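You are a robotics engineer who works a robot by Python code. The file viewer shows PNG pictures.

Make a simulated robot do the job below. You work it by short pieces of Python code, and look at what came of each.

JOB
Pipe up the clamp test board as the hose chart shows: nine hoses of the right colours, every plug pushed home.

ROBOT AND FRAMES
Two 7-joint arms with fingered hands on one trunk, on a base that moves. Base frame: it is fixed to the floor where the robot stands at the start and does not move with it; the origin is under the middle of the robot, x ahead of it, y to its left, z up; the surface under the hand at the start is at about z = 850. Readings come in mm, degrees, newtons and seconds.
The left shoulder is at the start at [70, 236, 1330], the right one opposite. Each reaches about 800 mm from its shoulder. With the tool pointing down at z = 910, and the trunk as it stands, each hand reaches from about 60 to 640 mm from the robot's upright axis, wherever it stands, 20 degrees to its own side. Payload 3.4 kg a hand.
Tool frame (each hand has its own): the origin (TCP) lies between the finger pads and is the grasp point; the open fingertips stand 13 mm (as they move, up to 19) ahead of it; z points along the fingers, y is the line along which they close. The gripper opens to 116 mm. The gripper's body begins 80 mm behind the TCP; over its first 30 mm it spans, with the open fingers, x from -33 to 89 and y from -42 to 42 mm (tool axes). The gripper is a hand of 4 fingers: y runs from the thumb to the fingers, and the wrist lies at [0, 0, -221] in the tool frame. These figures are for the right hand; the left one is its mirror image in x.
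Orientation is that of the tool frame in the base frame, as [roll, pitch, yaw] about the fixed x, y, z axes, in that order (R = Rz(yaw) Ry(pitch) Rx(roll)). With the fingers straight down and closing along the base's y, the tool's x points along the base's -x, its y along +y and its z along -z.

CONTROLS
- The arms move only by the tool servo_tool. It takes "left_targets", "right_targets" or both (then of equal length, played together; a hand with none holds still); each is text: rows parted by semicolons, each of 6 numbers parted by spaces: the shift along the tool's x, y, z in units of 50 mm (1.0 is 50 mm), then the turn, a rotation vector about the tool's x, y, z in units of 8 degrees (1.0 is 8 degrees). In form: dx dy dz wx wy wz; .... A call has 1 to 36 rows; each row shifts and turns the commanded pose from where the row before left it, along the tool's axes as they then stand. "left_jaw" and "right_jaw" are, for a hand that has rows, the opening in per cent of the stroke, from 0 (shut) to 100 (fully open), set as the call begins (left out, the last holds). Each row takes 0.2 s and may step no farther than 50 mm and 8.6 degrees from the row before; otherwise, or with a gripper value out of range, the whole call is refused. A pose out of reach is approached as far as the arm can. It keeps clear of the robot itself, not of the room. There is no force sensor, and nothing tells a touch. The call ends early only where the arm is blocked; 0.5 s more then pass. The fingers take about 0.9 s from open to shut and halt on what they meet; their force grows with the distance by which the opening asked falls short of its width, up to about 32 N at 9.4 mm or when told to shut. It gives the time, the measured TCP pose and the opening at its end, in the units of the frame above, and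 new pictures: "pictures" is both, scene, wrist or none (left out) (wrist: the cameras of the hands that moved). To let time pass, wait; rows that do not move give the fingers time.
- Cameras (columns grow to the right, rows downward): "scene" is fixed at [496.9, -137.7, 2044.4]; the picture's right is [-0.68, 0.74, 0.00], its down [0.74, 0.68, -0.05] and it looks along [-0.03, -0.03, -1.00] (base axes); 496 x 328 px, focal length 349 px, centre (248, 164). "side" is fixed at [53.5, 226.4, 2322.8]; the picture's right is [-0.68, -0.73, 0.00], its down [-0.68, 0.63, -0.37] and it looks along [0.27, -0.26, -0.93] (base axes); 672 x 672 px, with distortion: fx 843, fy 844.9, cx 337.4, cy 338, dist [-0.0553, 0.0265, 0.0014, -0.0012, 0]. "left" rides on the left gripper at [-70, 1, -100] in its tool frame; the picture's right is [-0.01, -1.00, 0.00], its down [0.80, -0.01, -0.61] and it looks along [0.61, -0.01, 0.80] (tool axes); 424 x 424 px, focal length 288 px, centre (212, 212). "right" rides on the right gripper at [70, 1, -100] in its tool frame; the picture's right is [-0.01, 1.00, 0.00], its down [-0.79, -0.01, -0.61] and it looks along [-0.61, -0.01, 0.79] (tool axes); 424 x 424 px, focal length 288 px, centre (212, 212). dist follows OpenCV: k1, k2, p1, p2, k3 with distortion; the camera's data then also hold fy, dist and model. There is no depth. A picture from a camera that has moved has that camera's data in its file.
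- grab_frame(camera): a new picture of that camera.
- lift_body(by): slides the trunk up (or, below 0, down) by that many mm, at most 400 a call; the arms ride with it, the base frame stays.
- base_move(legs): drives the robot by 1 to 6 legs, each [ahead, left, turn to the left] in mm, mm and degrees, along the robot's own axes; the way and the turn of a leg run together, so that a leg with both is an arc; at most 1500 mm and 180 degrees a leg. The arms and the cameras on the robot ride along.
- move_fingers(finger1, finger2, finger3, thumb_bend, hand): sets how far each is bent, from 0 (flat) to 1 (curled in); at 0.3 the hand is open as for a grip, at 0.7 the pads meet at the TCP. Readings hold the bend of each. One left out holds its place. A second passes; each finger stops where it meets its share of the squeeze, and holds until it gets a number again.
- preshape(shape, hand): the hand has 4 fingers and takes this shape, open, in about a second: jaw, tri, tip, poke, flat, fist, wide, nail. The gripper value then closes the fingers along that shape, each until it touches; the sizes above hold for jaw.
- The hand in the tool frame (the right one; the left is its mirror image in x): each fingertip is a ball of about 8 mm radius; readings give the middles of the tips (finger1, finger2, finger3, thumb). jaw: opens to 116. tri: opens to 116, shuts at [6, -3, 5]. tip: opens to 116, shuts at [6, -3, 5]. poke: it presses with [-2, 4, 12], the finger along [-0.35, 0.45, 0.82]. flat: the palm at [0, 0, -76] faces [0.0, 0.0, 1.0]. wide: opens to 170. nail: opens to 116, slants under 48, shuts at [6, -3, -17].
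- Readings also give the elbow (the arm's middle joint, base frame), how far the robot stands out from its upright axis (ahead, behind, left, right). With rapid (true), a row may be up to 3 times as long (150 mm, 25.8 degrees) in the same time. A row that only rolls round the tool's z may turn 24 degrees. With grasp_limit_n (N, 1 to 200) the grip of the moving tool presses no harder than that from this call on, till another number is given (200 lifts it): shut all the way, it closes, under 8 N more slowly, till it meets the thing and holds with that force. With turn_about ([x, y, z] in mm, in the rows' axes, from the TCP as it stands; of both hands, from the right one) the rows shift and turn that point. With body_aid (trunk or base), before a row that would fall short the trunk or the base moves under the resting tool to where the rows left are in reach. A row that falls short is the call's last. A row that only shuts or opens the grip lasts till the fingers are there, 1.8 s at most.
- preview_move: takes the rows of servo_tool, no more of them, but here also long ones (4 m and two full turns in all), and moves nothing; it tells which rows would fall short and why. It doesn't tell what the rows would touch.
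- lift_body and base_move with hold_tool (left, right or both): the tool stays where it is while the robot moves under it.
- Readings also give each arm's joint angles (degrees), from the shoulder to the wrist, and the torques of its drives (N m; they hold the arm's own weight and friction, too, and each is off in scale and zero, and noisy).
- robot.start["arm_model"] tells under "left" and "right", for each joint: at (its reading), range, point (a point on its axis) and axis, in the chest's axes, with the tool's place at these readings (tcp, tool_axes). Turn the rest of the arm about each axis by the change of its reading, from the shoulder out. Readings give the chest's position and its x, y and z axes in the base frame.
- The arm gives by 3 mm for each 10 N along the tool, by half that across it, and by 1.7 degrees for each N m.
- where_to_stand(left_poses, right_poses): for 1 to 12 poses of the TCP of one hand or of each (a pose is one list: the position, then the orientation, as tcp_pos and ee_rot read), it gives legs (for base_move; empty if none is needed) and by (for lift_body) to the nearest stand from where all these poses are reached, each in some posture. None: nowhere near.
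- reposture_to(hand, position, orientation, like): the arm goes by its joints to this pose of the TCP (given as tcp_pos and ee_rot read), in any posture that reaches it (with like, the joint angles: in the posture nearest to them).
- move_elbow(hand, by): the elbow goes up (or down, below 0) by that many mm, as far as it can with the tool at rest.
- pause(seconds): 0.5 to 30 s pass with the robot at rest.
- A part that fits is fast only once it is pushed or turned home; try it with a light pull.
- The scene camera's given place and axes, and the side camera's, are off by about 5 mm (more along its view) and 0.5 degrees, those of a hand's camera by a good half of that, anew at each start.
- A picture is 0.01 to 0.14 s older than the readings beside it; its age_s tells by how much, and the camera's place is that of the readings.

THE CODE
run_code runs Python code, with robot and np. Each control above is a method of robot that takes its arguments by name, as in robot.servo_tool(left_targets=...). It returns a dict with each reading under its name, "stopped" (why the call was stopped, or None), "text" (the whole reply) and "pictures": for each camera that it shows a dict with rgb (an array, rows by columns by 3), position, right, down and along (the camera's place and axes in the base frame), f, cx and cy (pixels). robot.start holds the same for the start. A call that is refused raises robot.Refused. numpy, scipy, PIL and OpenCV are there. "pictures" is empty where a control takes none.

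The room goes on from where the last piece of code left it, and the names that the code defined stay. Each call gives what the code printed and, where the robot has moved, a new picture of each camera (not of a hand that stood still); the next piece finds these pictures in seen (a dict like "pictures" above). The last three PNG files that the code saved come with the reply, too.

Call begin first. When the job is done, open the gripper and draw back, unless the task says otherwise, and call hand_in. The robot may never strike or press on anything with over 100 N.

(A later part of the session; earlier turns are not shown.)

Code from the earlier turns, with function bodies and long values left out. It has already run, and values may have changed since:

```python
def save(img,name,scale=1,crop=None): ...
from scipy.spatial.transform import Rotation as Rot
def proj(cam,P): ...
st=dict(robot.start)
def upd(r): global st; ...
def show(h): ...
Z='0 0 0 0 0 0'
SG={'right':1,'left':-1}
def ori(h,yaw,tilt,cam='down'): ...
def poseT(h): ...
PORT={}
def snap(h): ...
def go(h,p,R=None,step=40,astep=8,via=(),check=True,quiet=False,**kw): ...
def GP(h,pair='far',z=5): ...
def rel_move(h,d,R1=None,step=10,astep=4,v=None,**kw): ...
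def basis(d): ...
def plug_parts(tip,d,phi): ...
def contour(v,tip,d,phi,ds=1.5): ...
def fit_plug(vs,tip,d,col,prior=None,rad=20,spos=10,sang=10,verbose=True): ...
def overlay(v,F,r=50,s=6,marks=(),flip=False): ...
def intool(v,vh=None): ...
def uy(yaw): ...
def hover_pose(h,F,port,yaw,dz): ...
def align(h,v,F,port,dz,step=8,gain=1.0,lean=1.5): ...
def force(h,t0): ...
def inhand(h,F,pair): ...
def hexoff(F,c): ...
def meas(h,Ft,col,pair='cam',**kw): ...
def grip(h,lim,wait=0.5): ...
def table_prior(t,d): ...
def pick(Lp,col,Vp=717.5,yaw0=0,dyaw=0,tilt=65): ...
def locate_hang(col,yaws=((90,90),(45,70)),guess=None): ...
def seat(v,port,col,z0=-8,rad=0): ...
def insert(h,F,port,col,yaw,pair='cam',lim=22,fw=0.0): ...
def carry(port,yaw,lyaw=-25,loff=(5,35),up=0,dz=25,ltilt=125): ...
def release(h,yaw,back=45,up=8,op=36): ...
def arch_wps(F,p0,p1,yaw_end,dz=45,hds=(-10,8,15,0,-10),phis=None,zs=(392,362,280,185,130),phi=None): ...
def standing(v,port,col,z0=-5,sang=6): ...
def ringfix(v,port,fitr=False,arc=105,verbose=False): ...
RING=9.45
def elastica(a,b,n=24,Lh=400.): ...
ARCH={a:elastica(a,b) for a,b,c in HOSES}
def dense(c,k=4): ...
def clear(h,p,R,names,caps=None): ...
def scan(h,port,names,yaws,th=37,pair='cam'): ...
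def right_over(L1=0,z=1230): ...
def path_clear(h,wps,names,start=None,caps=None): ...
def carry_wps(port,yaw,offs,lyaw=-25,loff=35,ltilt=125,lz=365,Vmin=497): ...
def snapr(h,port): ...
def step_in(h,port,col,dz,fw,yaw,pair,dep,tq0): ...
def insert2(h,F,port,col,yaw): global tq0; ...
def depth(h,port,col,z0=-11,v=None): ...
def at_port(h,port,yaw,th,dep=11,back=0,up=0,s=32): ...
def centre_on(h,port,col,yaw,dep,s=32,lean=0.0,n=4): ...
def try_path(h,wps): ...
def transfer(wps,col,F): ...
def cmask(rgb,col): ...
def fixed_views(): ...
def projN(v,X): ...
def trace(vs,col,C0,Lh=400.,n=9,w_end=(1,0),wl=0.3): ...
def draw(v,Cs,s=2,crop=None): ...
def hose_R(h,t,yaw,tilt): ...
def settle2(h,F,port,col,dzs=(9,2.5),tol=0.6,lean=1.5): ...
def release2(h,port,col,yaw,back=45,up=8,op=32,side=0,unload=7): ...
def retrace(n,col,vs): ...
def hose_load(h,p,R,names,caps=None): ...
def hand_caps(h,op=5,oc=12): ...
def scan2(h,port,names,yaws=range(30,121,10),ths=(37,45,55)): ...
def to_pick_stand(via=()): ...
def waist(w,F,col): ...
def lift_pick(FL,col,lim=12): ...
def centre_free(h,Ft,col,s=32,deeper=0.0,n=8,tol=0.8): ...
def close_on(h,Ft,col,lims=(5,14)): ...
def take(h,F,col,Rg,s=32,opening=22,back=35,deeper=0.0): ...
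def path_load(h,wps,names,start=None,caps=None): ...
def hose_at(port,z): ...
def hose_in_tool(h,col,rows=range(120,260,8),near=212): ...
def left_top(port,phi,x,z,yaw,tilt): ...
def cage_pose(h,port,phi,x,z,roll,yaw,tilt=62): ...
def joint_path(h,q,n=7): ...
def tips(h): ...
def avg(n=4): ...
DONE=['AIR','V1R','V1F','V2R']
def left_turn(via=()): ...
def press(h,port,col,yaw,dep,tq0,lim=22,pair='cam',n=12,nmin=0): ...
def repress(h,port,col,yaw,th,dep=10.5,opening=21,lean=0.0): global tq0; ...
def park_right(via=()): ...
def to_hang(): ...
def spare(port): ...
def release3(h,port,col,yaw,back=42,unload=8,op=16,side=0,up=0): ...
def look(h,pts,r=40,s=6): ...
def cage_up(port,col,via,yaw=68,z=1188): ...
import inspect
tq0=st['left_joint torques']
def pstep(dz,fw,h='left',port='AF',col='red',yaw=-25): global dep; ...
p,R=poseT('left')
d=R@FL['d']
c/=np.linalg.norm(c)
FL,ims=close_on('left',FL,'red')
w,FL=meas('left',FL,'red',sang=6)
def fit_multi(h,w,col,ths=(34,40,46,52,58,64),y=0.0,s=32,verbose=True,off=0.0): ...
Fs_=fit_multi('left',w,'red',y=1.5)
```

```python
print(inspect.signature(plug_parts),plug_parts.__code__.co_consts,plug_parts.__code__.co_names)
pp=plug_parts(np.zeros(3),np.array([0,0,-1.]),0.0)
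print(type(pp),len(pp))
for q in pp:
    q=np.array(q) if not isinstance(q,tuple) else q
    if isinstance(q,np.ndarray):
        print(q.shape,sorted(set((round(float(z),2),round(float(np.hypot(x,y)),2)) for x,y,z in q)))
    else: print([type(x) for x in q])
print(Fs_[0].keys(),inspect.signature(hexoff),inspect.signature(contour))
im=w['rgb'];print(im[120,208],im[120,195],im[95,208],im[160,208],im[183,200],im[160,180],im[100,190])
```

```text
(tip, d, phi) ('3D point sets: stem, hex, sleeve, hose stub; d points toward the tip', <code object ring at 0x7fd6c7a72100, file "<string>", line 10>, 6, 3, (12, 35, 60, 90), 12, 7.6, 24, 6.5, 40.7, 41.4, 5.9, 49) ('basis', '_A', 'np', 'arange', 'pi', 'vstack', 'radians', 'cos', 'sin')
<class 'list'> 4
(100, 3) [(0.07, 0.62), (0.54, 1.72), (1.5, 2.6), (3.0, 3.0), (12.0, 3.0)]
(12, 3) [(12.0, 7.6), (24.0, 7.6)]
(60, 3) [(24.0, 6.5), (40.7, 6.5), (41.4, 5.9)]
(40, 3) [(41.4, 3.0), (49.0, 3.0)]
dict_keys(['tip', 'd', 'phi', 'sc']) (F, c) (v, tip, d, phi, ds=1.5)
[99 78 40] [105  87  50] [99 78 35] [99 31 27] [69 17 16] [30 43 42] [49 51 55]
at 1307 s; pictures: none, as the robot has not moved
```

```python
import cv2
from scipy.optimize import least_squares
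from scipy.ndimage import gaussian_filter,binary_dilation
def sdpoly(px,XY):
    hp=cv2.convexHull(px.astype(np.float32),returnPoints=False).ravel();q=px[hp];e=np.roll(q,-1,0)-q;L_=np.linalg.norm(e,axis=1);k=L_>1e-6
    n=np.stack([e[k,1],-e[k,0]],1)/L_[k,None];q=q[k]
    n*=np.sign(((q-px.mean(0))*n).sum(1))[:,None]
    return (XY@n.T-(q*n).sum(1)).max(1)
def parts2(tip,d,phi,RH=7.8):
    a,b=basis(d);A=np.linspace(0,2*np.pi,20,endpoint=False)
    ring=lambda s,r,A=A: tip-s*d+r*(np.cos(A)[:,None]*a+np.sin(A)[:,None]*b)
    H=phi+np.arange(6)*np.pi/3
    return [np.vstack([ring(s,r) for s,r in ((.07,.62),(.54,1.72),(1.5,2.6),(3,3),(12.5,3))]),np.vstack([ring(12,RH,H),ring(24,RH,H)]),np.vstack([ring(24.2,6.5),ring(40.7,6.5),ring(41.4,5.9)]),np.vstack([ring(40,4.6),ring(75,9)])]
def probs(rgb,col):
    f=rgb.astype(float);r,g,b=f[...,0],f[...,1],f[...,2];s=f.sum(2)+25
    br=np.clip(((g-b)/s-0.035)/0.085,0,1)*np.clip(((r-b)/s-0.05)/0.08,0,1)
    c=np.clip(((r-g)/s-0.03)/0.18,0,1)*(1-br) if col=='red' else np.clip(((b-g)/s-0.05)/0.14,0,1)
    teal=((g-r)/s>0.035)&((b-g)/s<0.05)
    return br,c,teal
def fit2(v,tip,d,col,phi=0.0,prior=None,port=None,pw=None,RH=7.8,multi=(0,),fixphi=False):
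    "region fit of a plug in view v (any frame); port: ring centre and normal in that frame, masked"
    br,c,teal=probs(v['rgb'],col);tip=np.array(tip,float);d=np.array(d,float)/np.linalg.norm(d)
    px=proj(v,np.vstack(parts2(tip,d,phi)[:3]));lo=np.clip(px.min(0)-12,0,423).astype(int);hi=np.clip(px.max(0)+12,0,423).astype(int)
    yy,xx=np.mgrid[lo[1]:hi[1],lo[0]:hi[0]];XY=np.stack([xx.ravel()+.5,yy.ravel()+.5],1);B=br[yy,xx].ravel();C=c[yy,xx].ravel()
    W=1.0-binary_dilation(teal,iterations=1)[yy,xx].ravel();WB=np.ones(len(W))
    if port is not None:
        a,b=basis(port[1]);A=np.linspace(0,2*np.pi,24,endpoint=False);WB=1.0*(sdpoly(proj(v,port[0]+10.6*(np.cos(A)[:,None]*a+np.sin(A)[:,None]*b)),XY)>0)
    a,b=basis(d);u=tip-v['position'];u/=np.linalg.norm(u);side=np.cross(u,d);side/=np.linalg.norm(side);mid=tip-26*d
    def unpack(x):
        dd=Rot.from_rotvec(np.radians(x[3])*side+np.radians(x[4])*np.cross(side,d)).apply(d);return mid+x[:3]+26*dd,dd,phi+np.radians(x[5]*3)
    P0_=parts2(tip,d,phi);sd0=np.min([sdpoly(proj(v,p),XY) for p in P0_[:3]],0);keep=(sd0<11)
    XY,B,C,W,WB=XY[keep],B[keep],C[keep],W[keep],WB[keep]
    def res(x,soft):
        t,dd,ph=unpack(x);S=[sdpoly(proj(v,p),XY) for p in parts2(t,dd,ph,RH)];m=[1/(1+np.exp(np.clip(s_/soft,-30,30))) for s_ in S]
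        mb=np.maximum(m[0],m[1])*(1-m[2]);mc=m[2]
        rc=(mc-C)*W*np.where(C>mc,1-m[3],1);rb=(mb-B)*np.where(mb>B,W,WB)*WB
        return np.r_[rb,rc,x[5]*0.05,3*prior(t,dd) if prior else []]
    out=[]
    for dth in multi:
        x=np.array([0,0,0,dth,0,0.])
        for soft in (0.9,0.35): o=least_squares(res,x,args=(soft,),diff_step=None,x_scale=[1,1,1,2,2,3],max_nfev=12);x=o.x
        t,dd,ph=unpack(x);out.append(dict(tip=t,d=dd,phi=ph,sc=[round(float(o.cost),1)]))
    return min(out,key=lambda F:F['sc'][0])
import time
vt=intool(w);t0=time.time();G_=[]
for f in Fs_[::2]+[Fs_[-1]]:
    g_=fit2(vt,f['tip'],f['d'],'red',phi=f['phi']);print('hex %.0f'%hexoff(g_,np.array([-1,0,0.])),end='');inhand('left',g_,'cam');G_.append(g_)
print(time.time()-t0)
br,c,teal=probs(w['rgb'],'red');m=(np.dstack([c,br,teal])*255).astype(np.uint8)[60:200,140:280][::-1,::-1]
save(np.hstack([overlay(vt,G_[0],70,5,flip=True),cv2.resize(m,(700,700),interpolation=cv2.INTER_NEAREST)]),'a.png')
```

```text
hex -23  in hand: s 32.3  beyond pads 3.8  y 1.5  th 45.3  side lean -0.7  width 3.9 sc [61.2]
hex -23  in hand: s 32.3  beyond pads 3.8  y 1.5  th 45.3  side lean -0.7  width 3.9 sc [62.2]
hex -23  in hand: s 32.3  beyond pads 3.8  y 1.5  th 45.3  side lean -0.7  width 3.9 sc [73.0]
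hex -23  in hand: s 32.3  beyond pads 3.8  y 1.5  th 45.3  side lean -0.7  width 3.9 sc [127.1]
3.2991487979888916
at 1307 s; pictures: a.png
```

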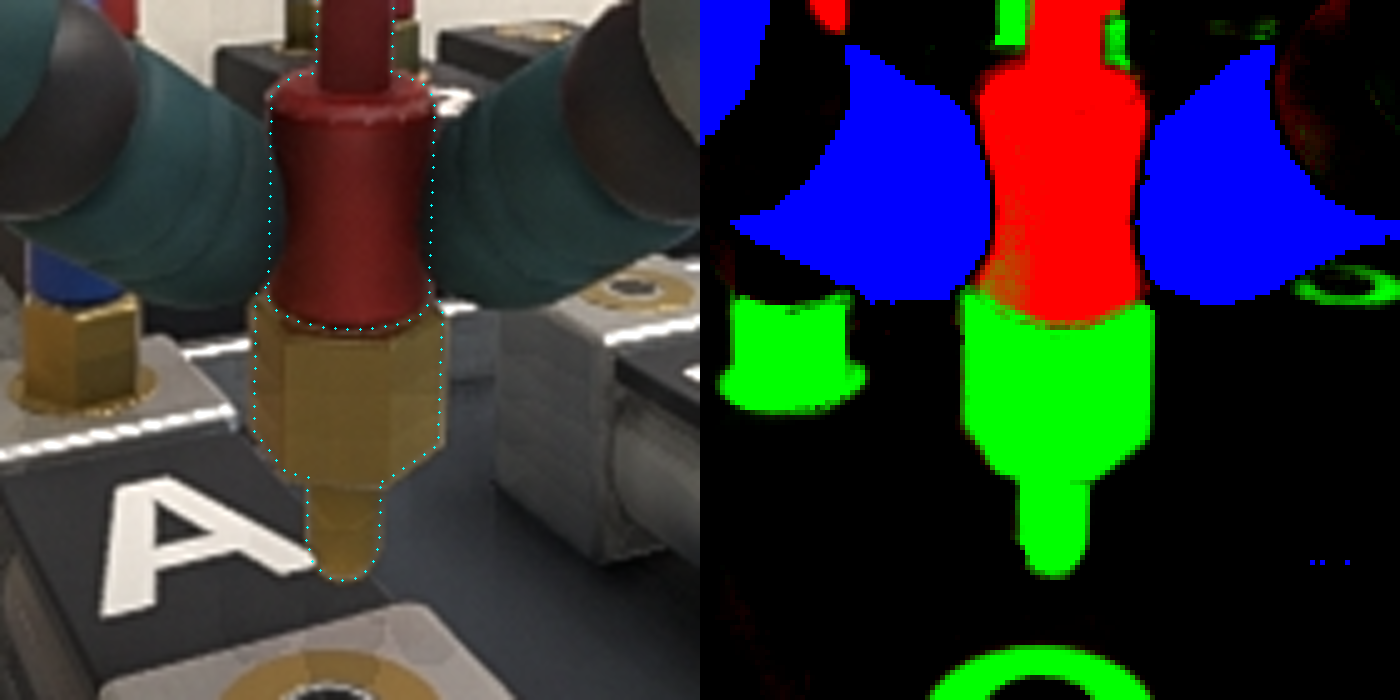

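```python
def e_waist(wa): return float(np.interp(wa,[7,9.1,10.6,11.1,12.3,13],[4.5,2.7,0.7,0,-2,-4]))
def held2(h,F,col,port=None,sig=0.12,verbose=True):
    v=snapr(h,port) if port else snap(h);vt=intool(v);wa=waist(v,F,col);e=e_waist(wa);gp=GP(h,'cam',4.2)
    def pr(t,d):
        w_=gp-t;o=w_-(w_@d)*d;return np.r_[(o@np.array([d[2]*SG[h],0,-d[0]*SG[h]])-e)/sig/3]*0.3
    pt=None if port is None else (v['R'].T@(PORT[port]-v['p']),v['R'].T@[0,0,1.])
    F=fit2(vt,F['tip'],F['d'],col,phi=F.get('phi',0),prior=pr,port=pt);F['wt']=v['p']+v['R']@F['tip'];F['wd']=v['R']@F['d'];F['waist']=wa
    if verbose:
        print('waist %.1f'%wa,'ring',v.get('ring'),end='');inhand(h,F,'cam')
        if port: print('     tip-port',F['wt']-PORT[port],'lean',np.degrees(F['wd'][:2]))
    return v,F
v,FL=held2('left',G_[0],'red','AF')
for dz in (5,2.5):
    align('left',v,FL,'AF',dz,gain=0.9,lean=1.5);v,FL=held2('left',FL,'red','AF')
save(overlay(intool(v),FL,70,6,[proj(v,PORT['AF'])],flip=True),'a.png')
```

```text
waist 10.5 ring [0.6 0.2]  in hand: s 31.4  beyond pads 1.6  y 1.5  th 43.7  side lean -0.7  width 3.9 sc [66.5]
     tip-port [ 1.8 -1.9 11.1] lean [ 3.1 -0.5]
waist 10.2 ring [ 1.3 -0.4]  in hand: s 31.3  beyond pads 1.9  y 1.4  th 45.0  side lean -0.8  width 3.9 sc [37.0]
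     tip-port [ 0.7 -0.   4.1] lean [-1.   0.8]
waist 10.1 ring [ 2.6 -0.6]  in hand: s 31.1  beyond pads 1.8  y 1.3  th 46.7  side lean -1.0  width 3.9 sc [42.0]
     tip-port [-1.6  1.   3.6] lean [-2.4  1.7]
at 1308 s; pictures: scene, left, side, a.png
```

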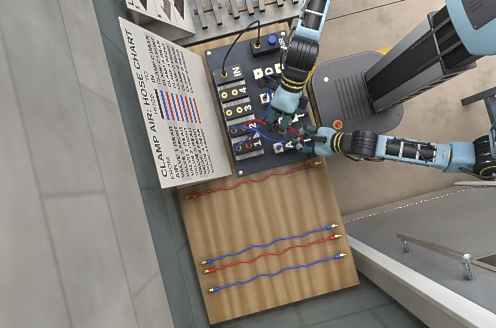

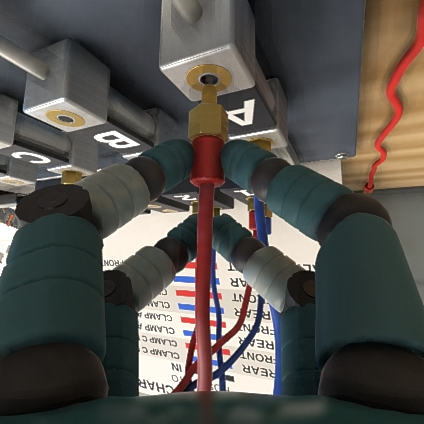

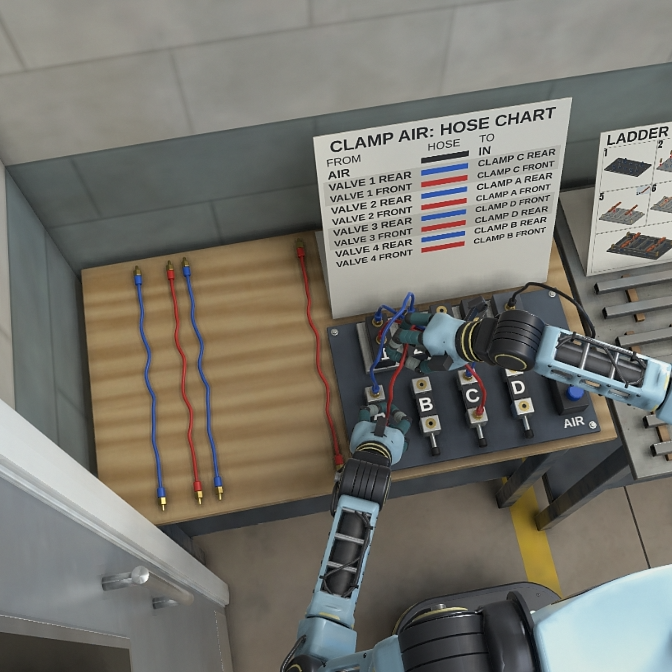

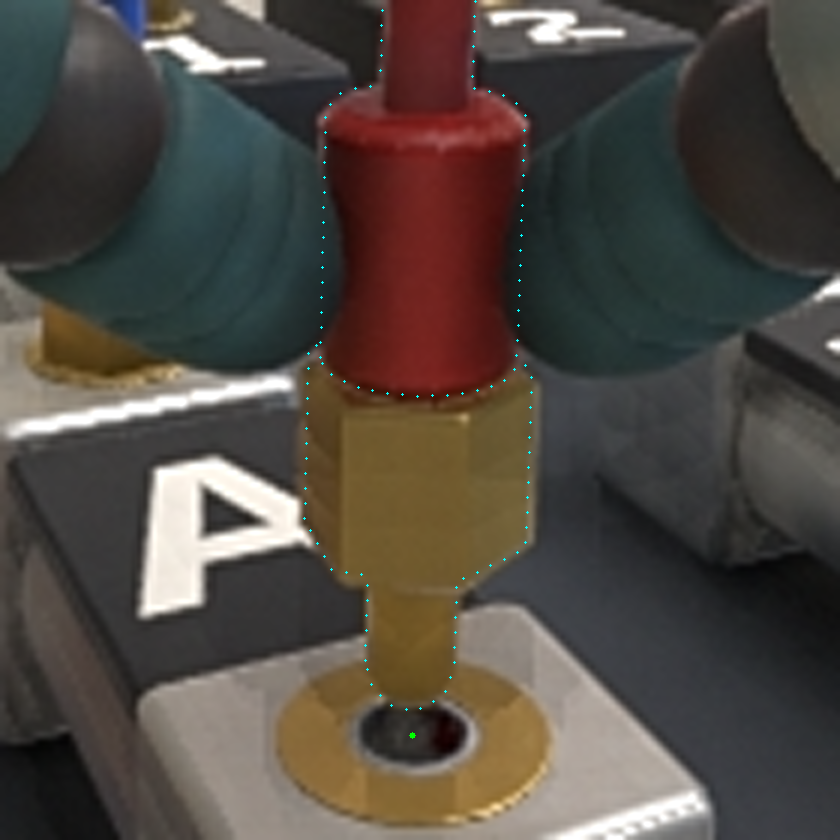

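```python
def seat2(h,port,col,F,verbose=True):
    "plug with its tip in the port: depth from the picture, lean from the fit"
    v=snapr(h,port);P=PORT[port];vt=intool(v);wa=waist(v,F,col)
    Pt=v['R'].T@(P-v['p']);up=v['R'].T@np.array([0,0,1.]);gp=GP(h,'cam',4.2);e=e_waist(wa)
    def pr(t,d):
        x=t-d*((t-Pt)@up)/(d@up)-Pt;w_=gp-t;o=w_-(w_@d)*d
        return np.r_[x*0.8,(o@np.array([d[2]*SG[h],0,-d[0]*SG[h]])-e)*0.4]
    F=fit2(vt,F['tip'],F['d'],col,phi=F.get('phi',0),prior=pr,port=(Pt,up));F['wt']=v['p']+v['R']@F['tip'];F['wd']=v['R']@F['d'];F['dep']=P[2]-F['wt'][2];F['waist']=wa
    F['F']=force(h,tq0)
    if verbose: print('depth %.1f'%F['dep'],'F',F['F'],'lean',np.degrees(F['wd'][:2]),'waist %.1f'%wa,end='');inhand(h,F,'cam')
    return v,F,overlay(vt,F,55,4,[proj(v,P)],flip=True)
tq0=st['left_joint torques'];ims=[]
for dz,fw in ((4,1.0),(3,0),(3,0),(2.5,0)):
    rel_move('left',np.array([0,0,-dz])+fw*uy(-25),step=2);v,FL,im=seat2('left','AF','red',FL);ims.append(im)
save(np.hstack(ims),'a.png')
```

```text
depth 0.5 F [ 0.1 -0.7  0.8] lean [-2.6  2. ] waist 10.2  in hand: s 31.4  beyond pads 2.4  y 1.2  th 46.9  side lean -1.3  width 4.4 sc [29.1]
depth 1.4 F [ 2.1 -1.   2.5] lean [-3.3  2.4] waist 10.2  in hand: s 31.1  beyond pads 2.8  y 1.0  th 47.8  side lean -1.3  width 4.5 sc [40.0]
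depth 3.9 F [-1.9  0.4  8.5] lean [-6.7  3.1] waist 10.2  in hand: s 30.4  beyond pads 2.1  y 1.4  th 51.3  side lean -0.6  width 4.1 sc [34.5]
depth 5.0 F [ 0.1 -0.5  8.3] lean [-7.   3.2] waist 10.2  in hand: s 30.2  beyond pads 2.4  y 1.4  th 51.7  side lean -0.5  width 4.1 sc [28.3]
at 1312 s; pictures: scene, left, side, a.png
```

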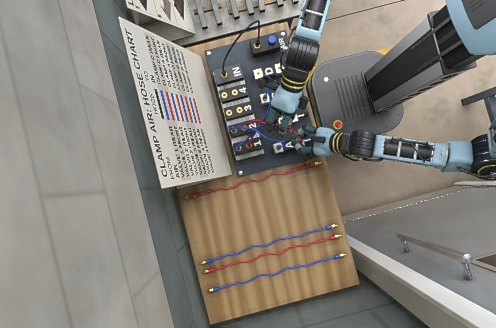

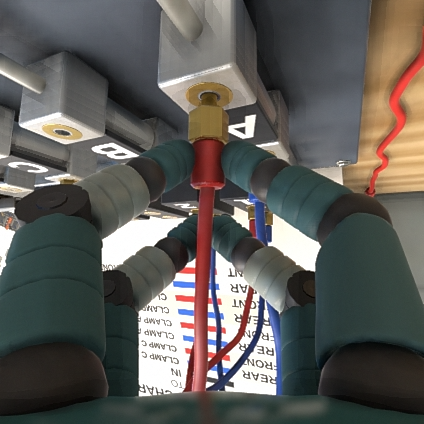

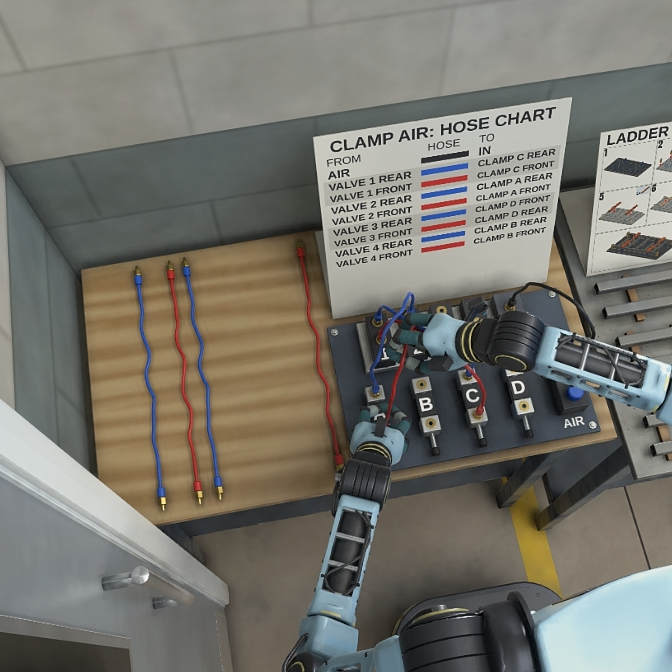

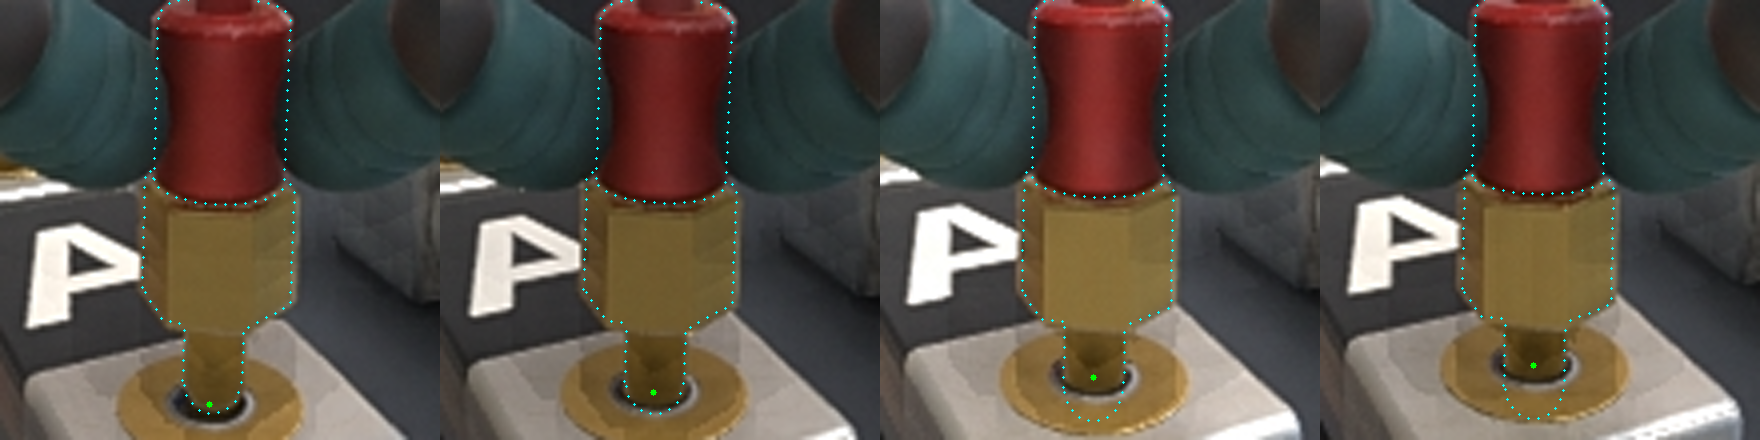

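```python
upd(robot.servo_tool(left_targets=Z,grasp_limit_n=20));ims=[]
for dz,fw in ((2,-1.0),(2.5,-0.5),(2.5,0),(2.5,0)):
    rel_move('left',np.array([0,0,-dz])+fw*uy(-25),step=2);v,FL,im=seat2('left','AF','red',FL);ims.append(im)
save(np.hstack(ims),'a.png')
```

```text
depth 5.9 F [ 2.9 -1.9  9.6] lean [-5.   2.8] waist 9.9  in hand: s 30.4  beyond pads 1.0  y 1.3  th 49.8  side lean -1.0  width 4.8 sc [28.4]
depth 6.4 F [ 5.2 -2.9 11.2] lean [-1.6  2. ] waist 9.8  in hand: s 29.8  beyond pads 0.9  y 1.0  th 46.3  side lean -1.6  width 4.8 sc [28.1]
depth 6.9 F [ 0.6 -0.6 17.8] lean [-0.8  1.4] waist 9.8  in hand: s 29.4  beyond pads 0.8  y 1.2  th 45.4  side lean -1.4  width 4.9 sc [28.6]
depth 8.2 F [ 2.4 -1.5 15.6] lean [ 1.9 -0.5] waist 9.7  in hand: s 28.0  beyond pads -0.0  y 1.6  th 42.1  side lean -0.9  width 4.9 sc [44.8]
at 1316 s; pictures: scene, left, side, a.png
```

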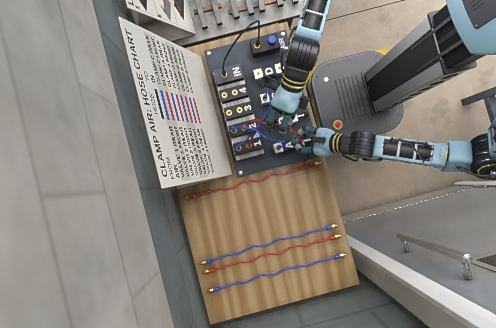

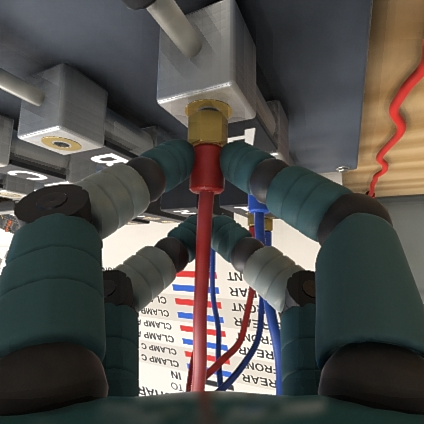

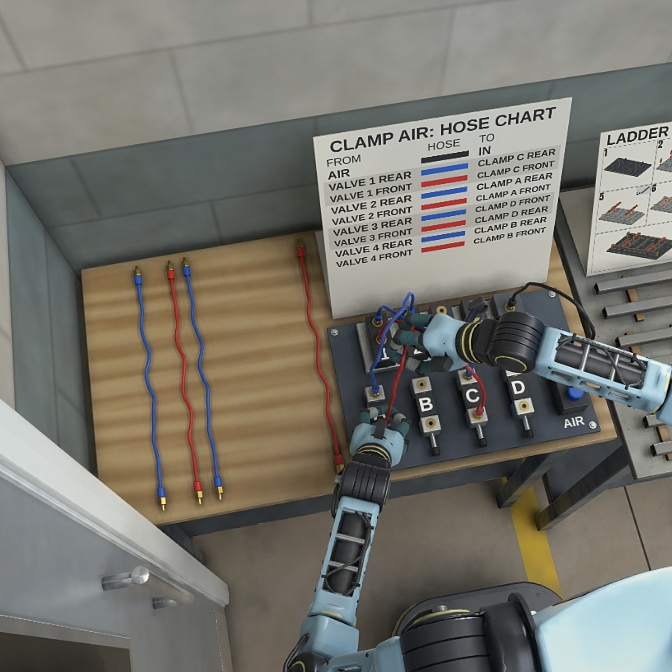

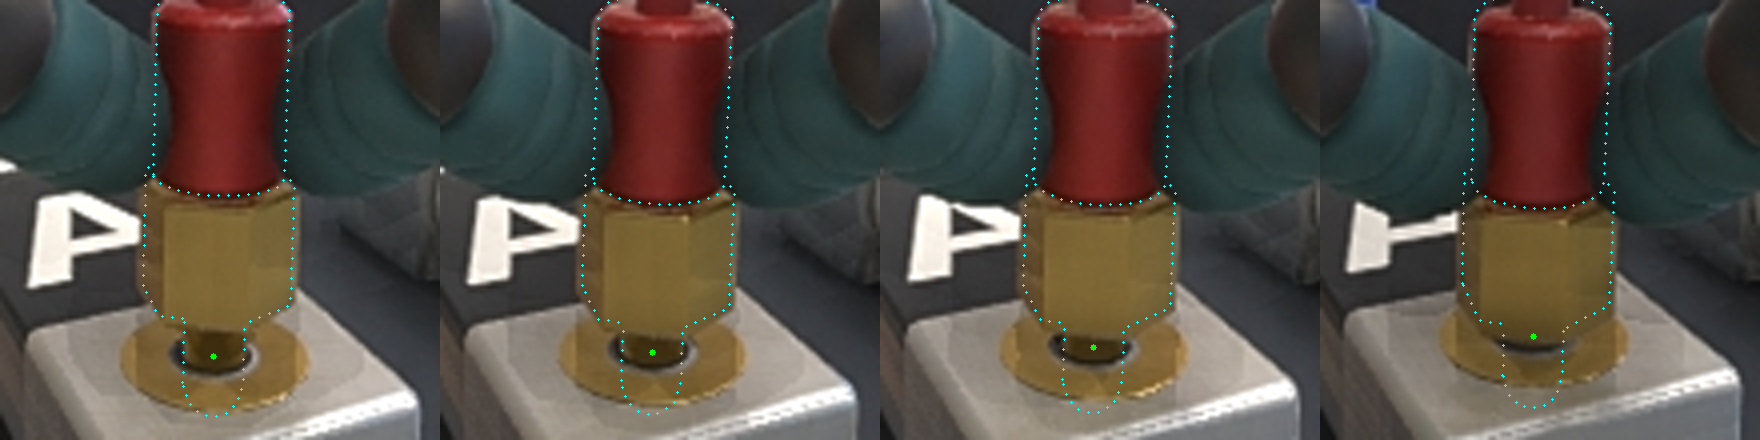

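```python
ims=[]
for dz,fw in ((2.5,0.3),(2.5,0),(2,0),(1.5,0)):
    rel_move('left',np.array([0,0,-dz])+fw*uy(-25),step=2);v,FL,im=seat2('left','AF','red',FL);ims.append(im)
    if FL['F'][2]>27: break
save(np.hstack(ims),'a.png')
```

```text
depth 9.2 F [-1.   1.2 18.8] lean [ 3.6 -0.5] waist 9.7  in hand: s 27.4  beyond pads -0.7  y 1.2  th 40.7  side lean -1.6  width 4.9 sc [67.6]
depth 9.4 F [-1.9  2.  22.2] lean [ 5.4 -1.5] waist 9.6  in hand: s 25.7  beyond pads -0.8  y 1.4  th 38.6  side lean -1.3  width 5.2 sc [67.2]
depth 9.5 F [-0.1 -0.2 23.1] lean [ 4.4 -1.2] waist 9.8  in hand: s 25.3  beyond pads 0.2  y 1.7  th 39.7  side lean -1.2  width 5.3 sc [76.8]
depth 9.3 F [-2.2  2.4 27.6] lean [ 6.  -1.9] waist 10.1  in hand: s 24.3  beyond pads 0.1  y 1.6  th 37.9  side lean -1.2  width 5.5 sc [77.4]
at 1319 s; pictures: scene, left, side, a.png
```

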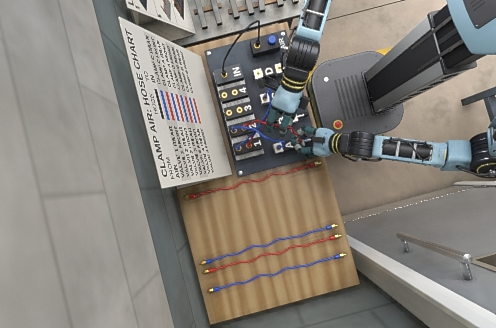

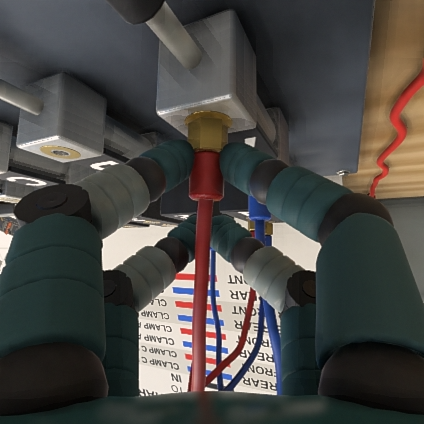

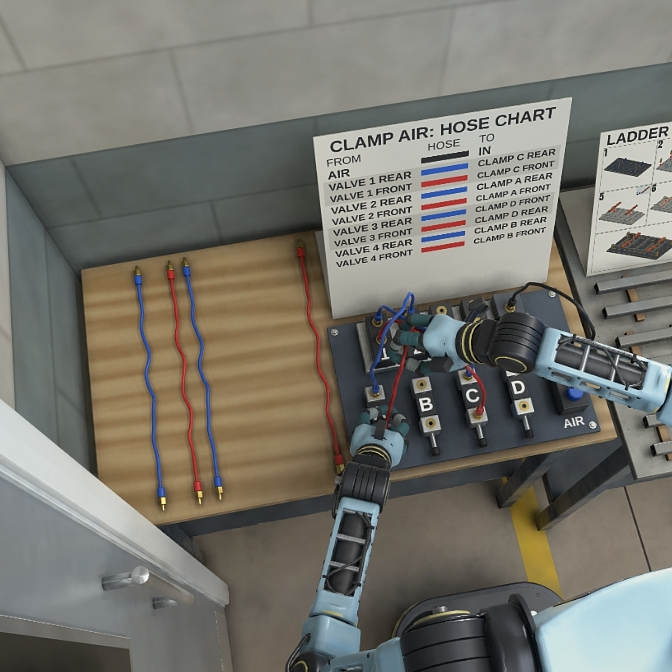

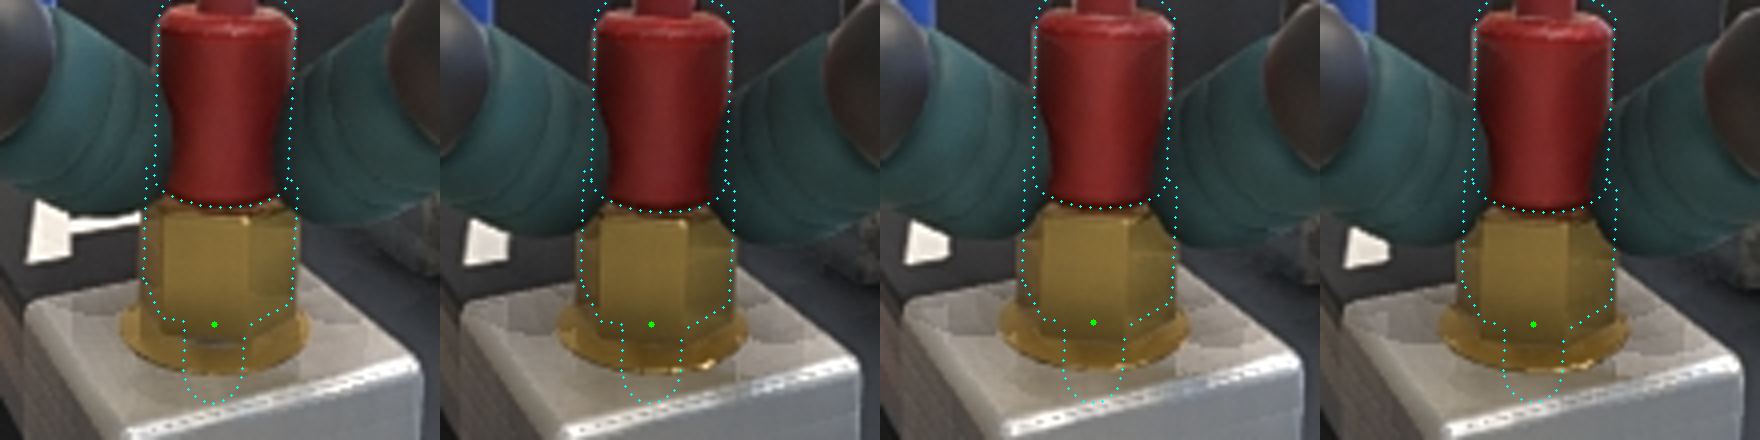

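```python
print('pressed',depth('left','AF','red')[0])
release3('left','AF','red',-25,back=40,unload=9,op=18)
ims=look('left',[('AF','red'),('AR','blue')]);save(np.hstack(ims),'a.png')
```

```text
pressed 10.528136087823668
  open [[-19.2, 18.5, 4.7], [18.7, 18.2, 4.5], [18.8, -17.4, 5.0], [-18.5, -18.2, 5.0]]
AF 10.9
  (no ring)
AR 12.1
at 1324 s; pictures: scene, left, side, a.png
```

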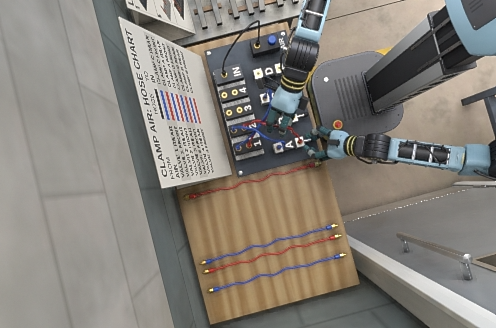

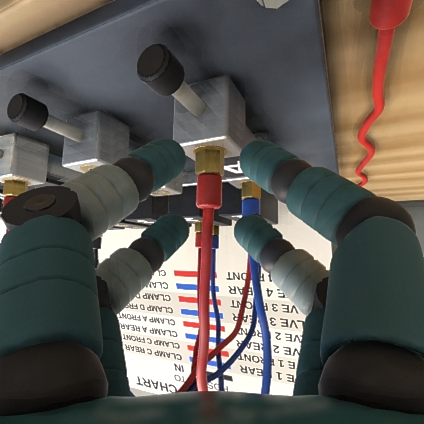

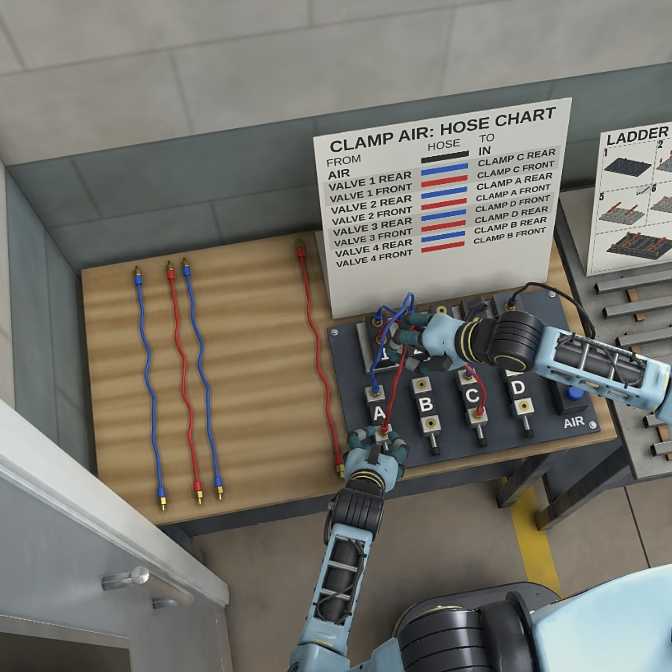

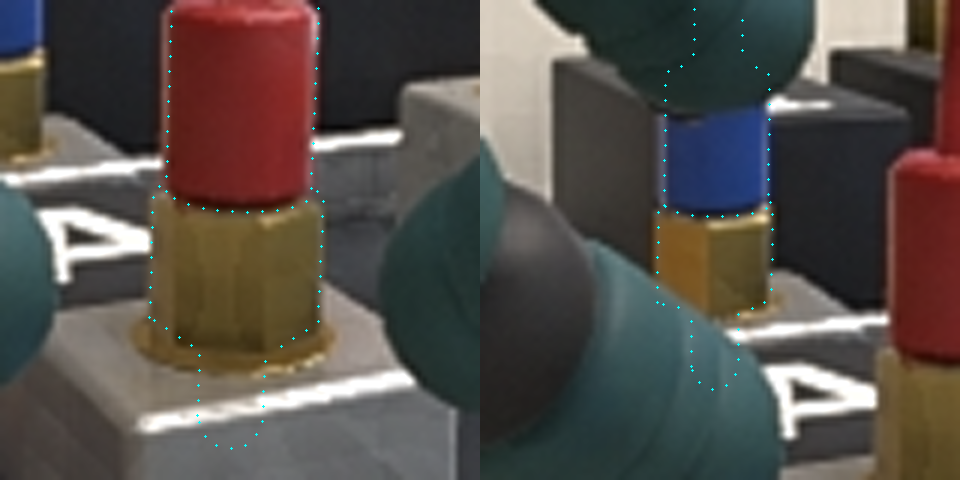

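```python
DONE.append('V2F')
p,R=poseT('left');go('left',p-40*uy(-25)+[0,0,60],None,step=20)
pr,Rr=poseT('right')
print(path_load('right',[(pr,Rr),(pr-40*Rr[:,2],Rr),(pr-80*Rr[:,2],Rr)],['V1R','V1F','V2R'],caps=hand_caps('right',23,23)))
upd(robot.servo_tool(right_targets=Z,right_jaw=36,grasp_limit_n=200))
m,X=hose_in_tool('right','red');print(m);print(X)
```

```text
['F 0.0  cap0 z0 | gap 11 chart 199', 'F 0.0  cap0 z0 | gap 11 chart 207', 'F 0.0  cap0 z0 | gap 17 chart 228']
[-2.1 10.  -0.6]
[[  29.    41.6   -1.3]
 [  41.3   31.8  -39.6]
 [  47.4   25.4  -58.1]
 [  41.4   34.5  -48. ]
 [-179.   364.7  395.3]
 [  22.5    4.1  -17.8]
 [  25.5   54.1  -29. ]
 [-614.7   78.6 1048.2]
 [  -2.1    8.7    7.2]
 [  -1.1    9.2   -0.6]
 [ -10.5   11.2    6.9]
 [   4.9   10.   -19.7]
 [ -13.9   13.    -0.5]
 [-371.4   77.1  417.4]
 [ -14.8   48.7  -10.4]
 [-236.2   61.9  219.5]
 [ -27.1   24.2   -7.2]]
at 1326 s; pictures: scene, right, left, side
```

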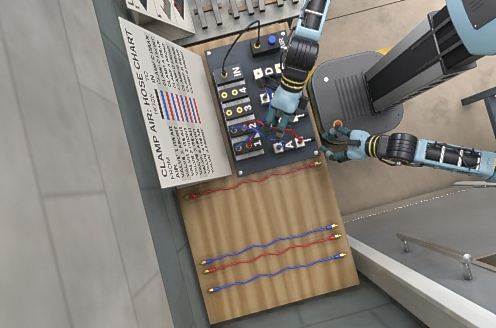

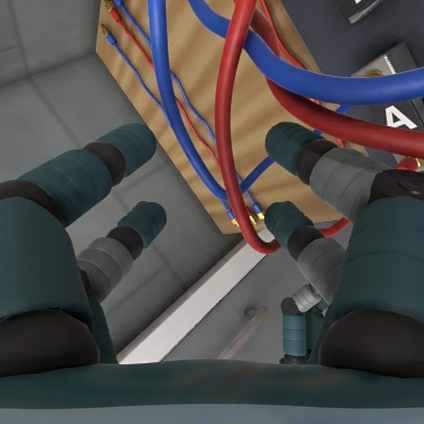

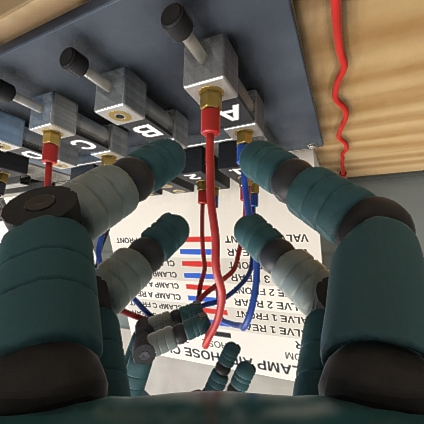

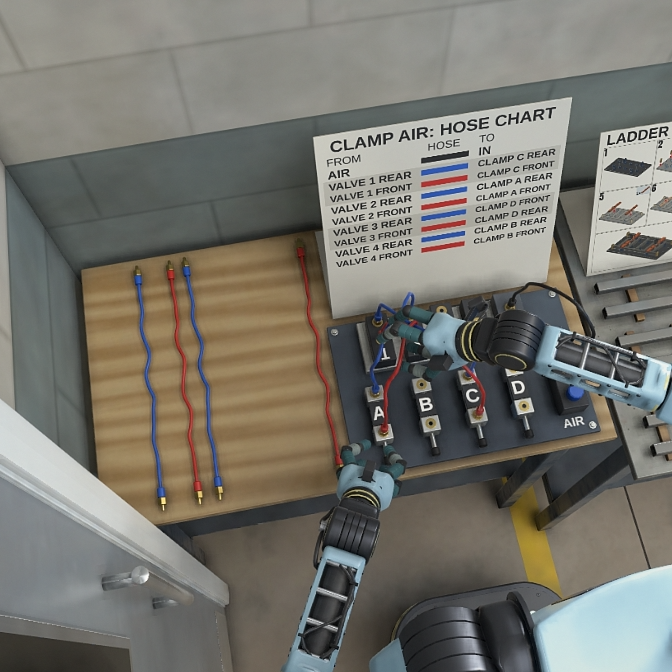

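```python
pr,Rr=poseT('right')
go('right',pr-75*Rr[:,2]+4*Rr[:,1],Rr,via=[(pr+4*Rr[:,1]-8*Rr[:,2],Rr),(pr+5*Rr[:,1]-30*Rr[:,2],Rr)],step=12)
print(poseT('right')[0])
```

```text
[ 351.9   -3.5 1137.6]
at 1328 s; pictures: scene, right, side
```

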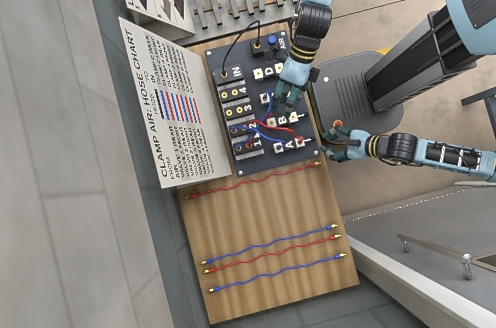

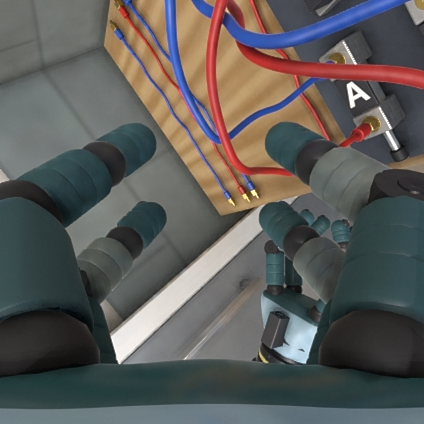

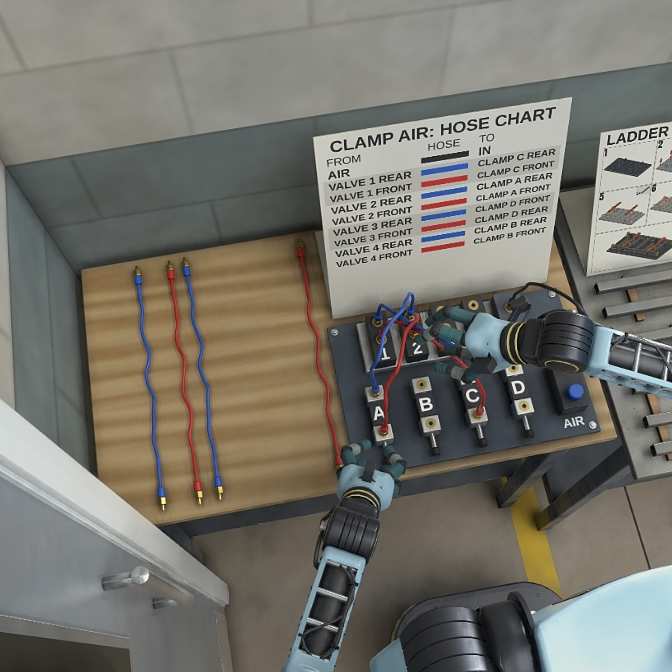

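```python
vs=[snap('right'),snap('left')]
wps=[([360,-40,1185],ori('right',60,50)),([380,-190,1200],ori('right',65,35))]
print(path_load('right',wps,DONE,caps=hand_caps('right',23,23)))
go('right',*wps[-1],via=wps[:-1],step=25);vs.append(snap('right'));show('right')
go('left',[170,150,1060],ori('left',-30,45),step=25);vs.append(snap('left'))
fv=fixed_views();vs+=list(fv)
cols={'AIR':'black','V1R':'blue','V1F':'red','V2R':'blue','V2F':'red','V3R':'blue','V3F':'red','V4R':'blue','V4F':'red'}
old={k:np.array(ARCH[k]).copy() for k in ARCH}
for n in ['V1R','V1F','V2R','V2F']:
    C=retrace(n,cols[n],vs);print(n,C[C[:,2].argmax()])
Cs=[ARCH[n] for n in ['V1R','V1F','V2R','V2F']]
save(np.hstack([draw(vs[2],Cs,2),draw(vs[3],Cs,2)]),'a.png')
```

```text
['F 0.0  cap0 z0 | gap 33 chart 244', 'F 0.0  cap0 z0 | gap 82 chart 240']
right T [ 381.1 -188.6 1199.7] x [-0.34, -0.74, -0.57] z [0.24, 0.52, -0.82] w 41.1 q [49.5, 28.4, -40.9, 95.5, 66.8, -82.4, -110.5] elb [ 104.  -478.  1269.4]
V1R [ 401.2   -2.6 1071.7]
V1F [ 382.    -9.3 1077.4]
V2R [ 436.8   33.8 1081.4]
V2F [ 383.8   35.4 1083.8]
at 1334 s; pictures: scene, right, left, side, a.png
```

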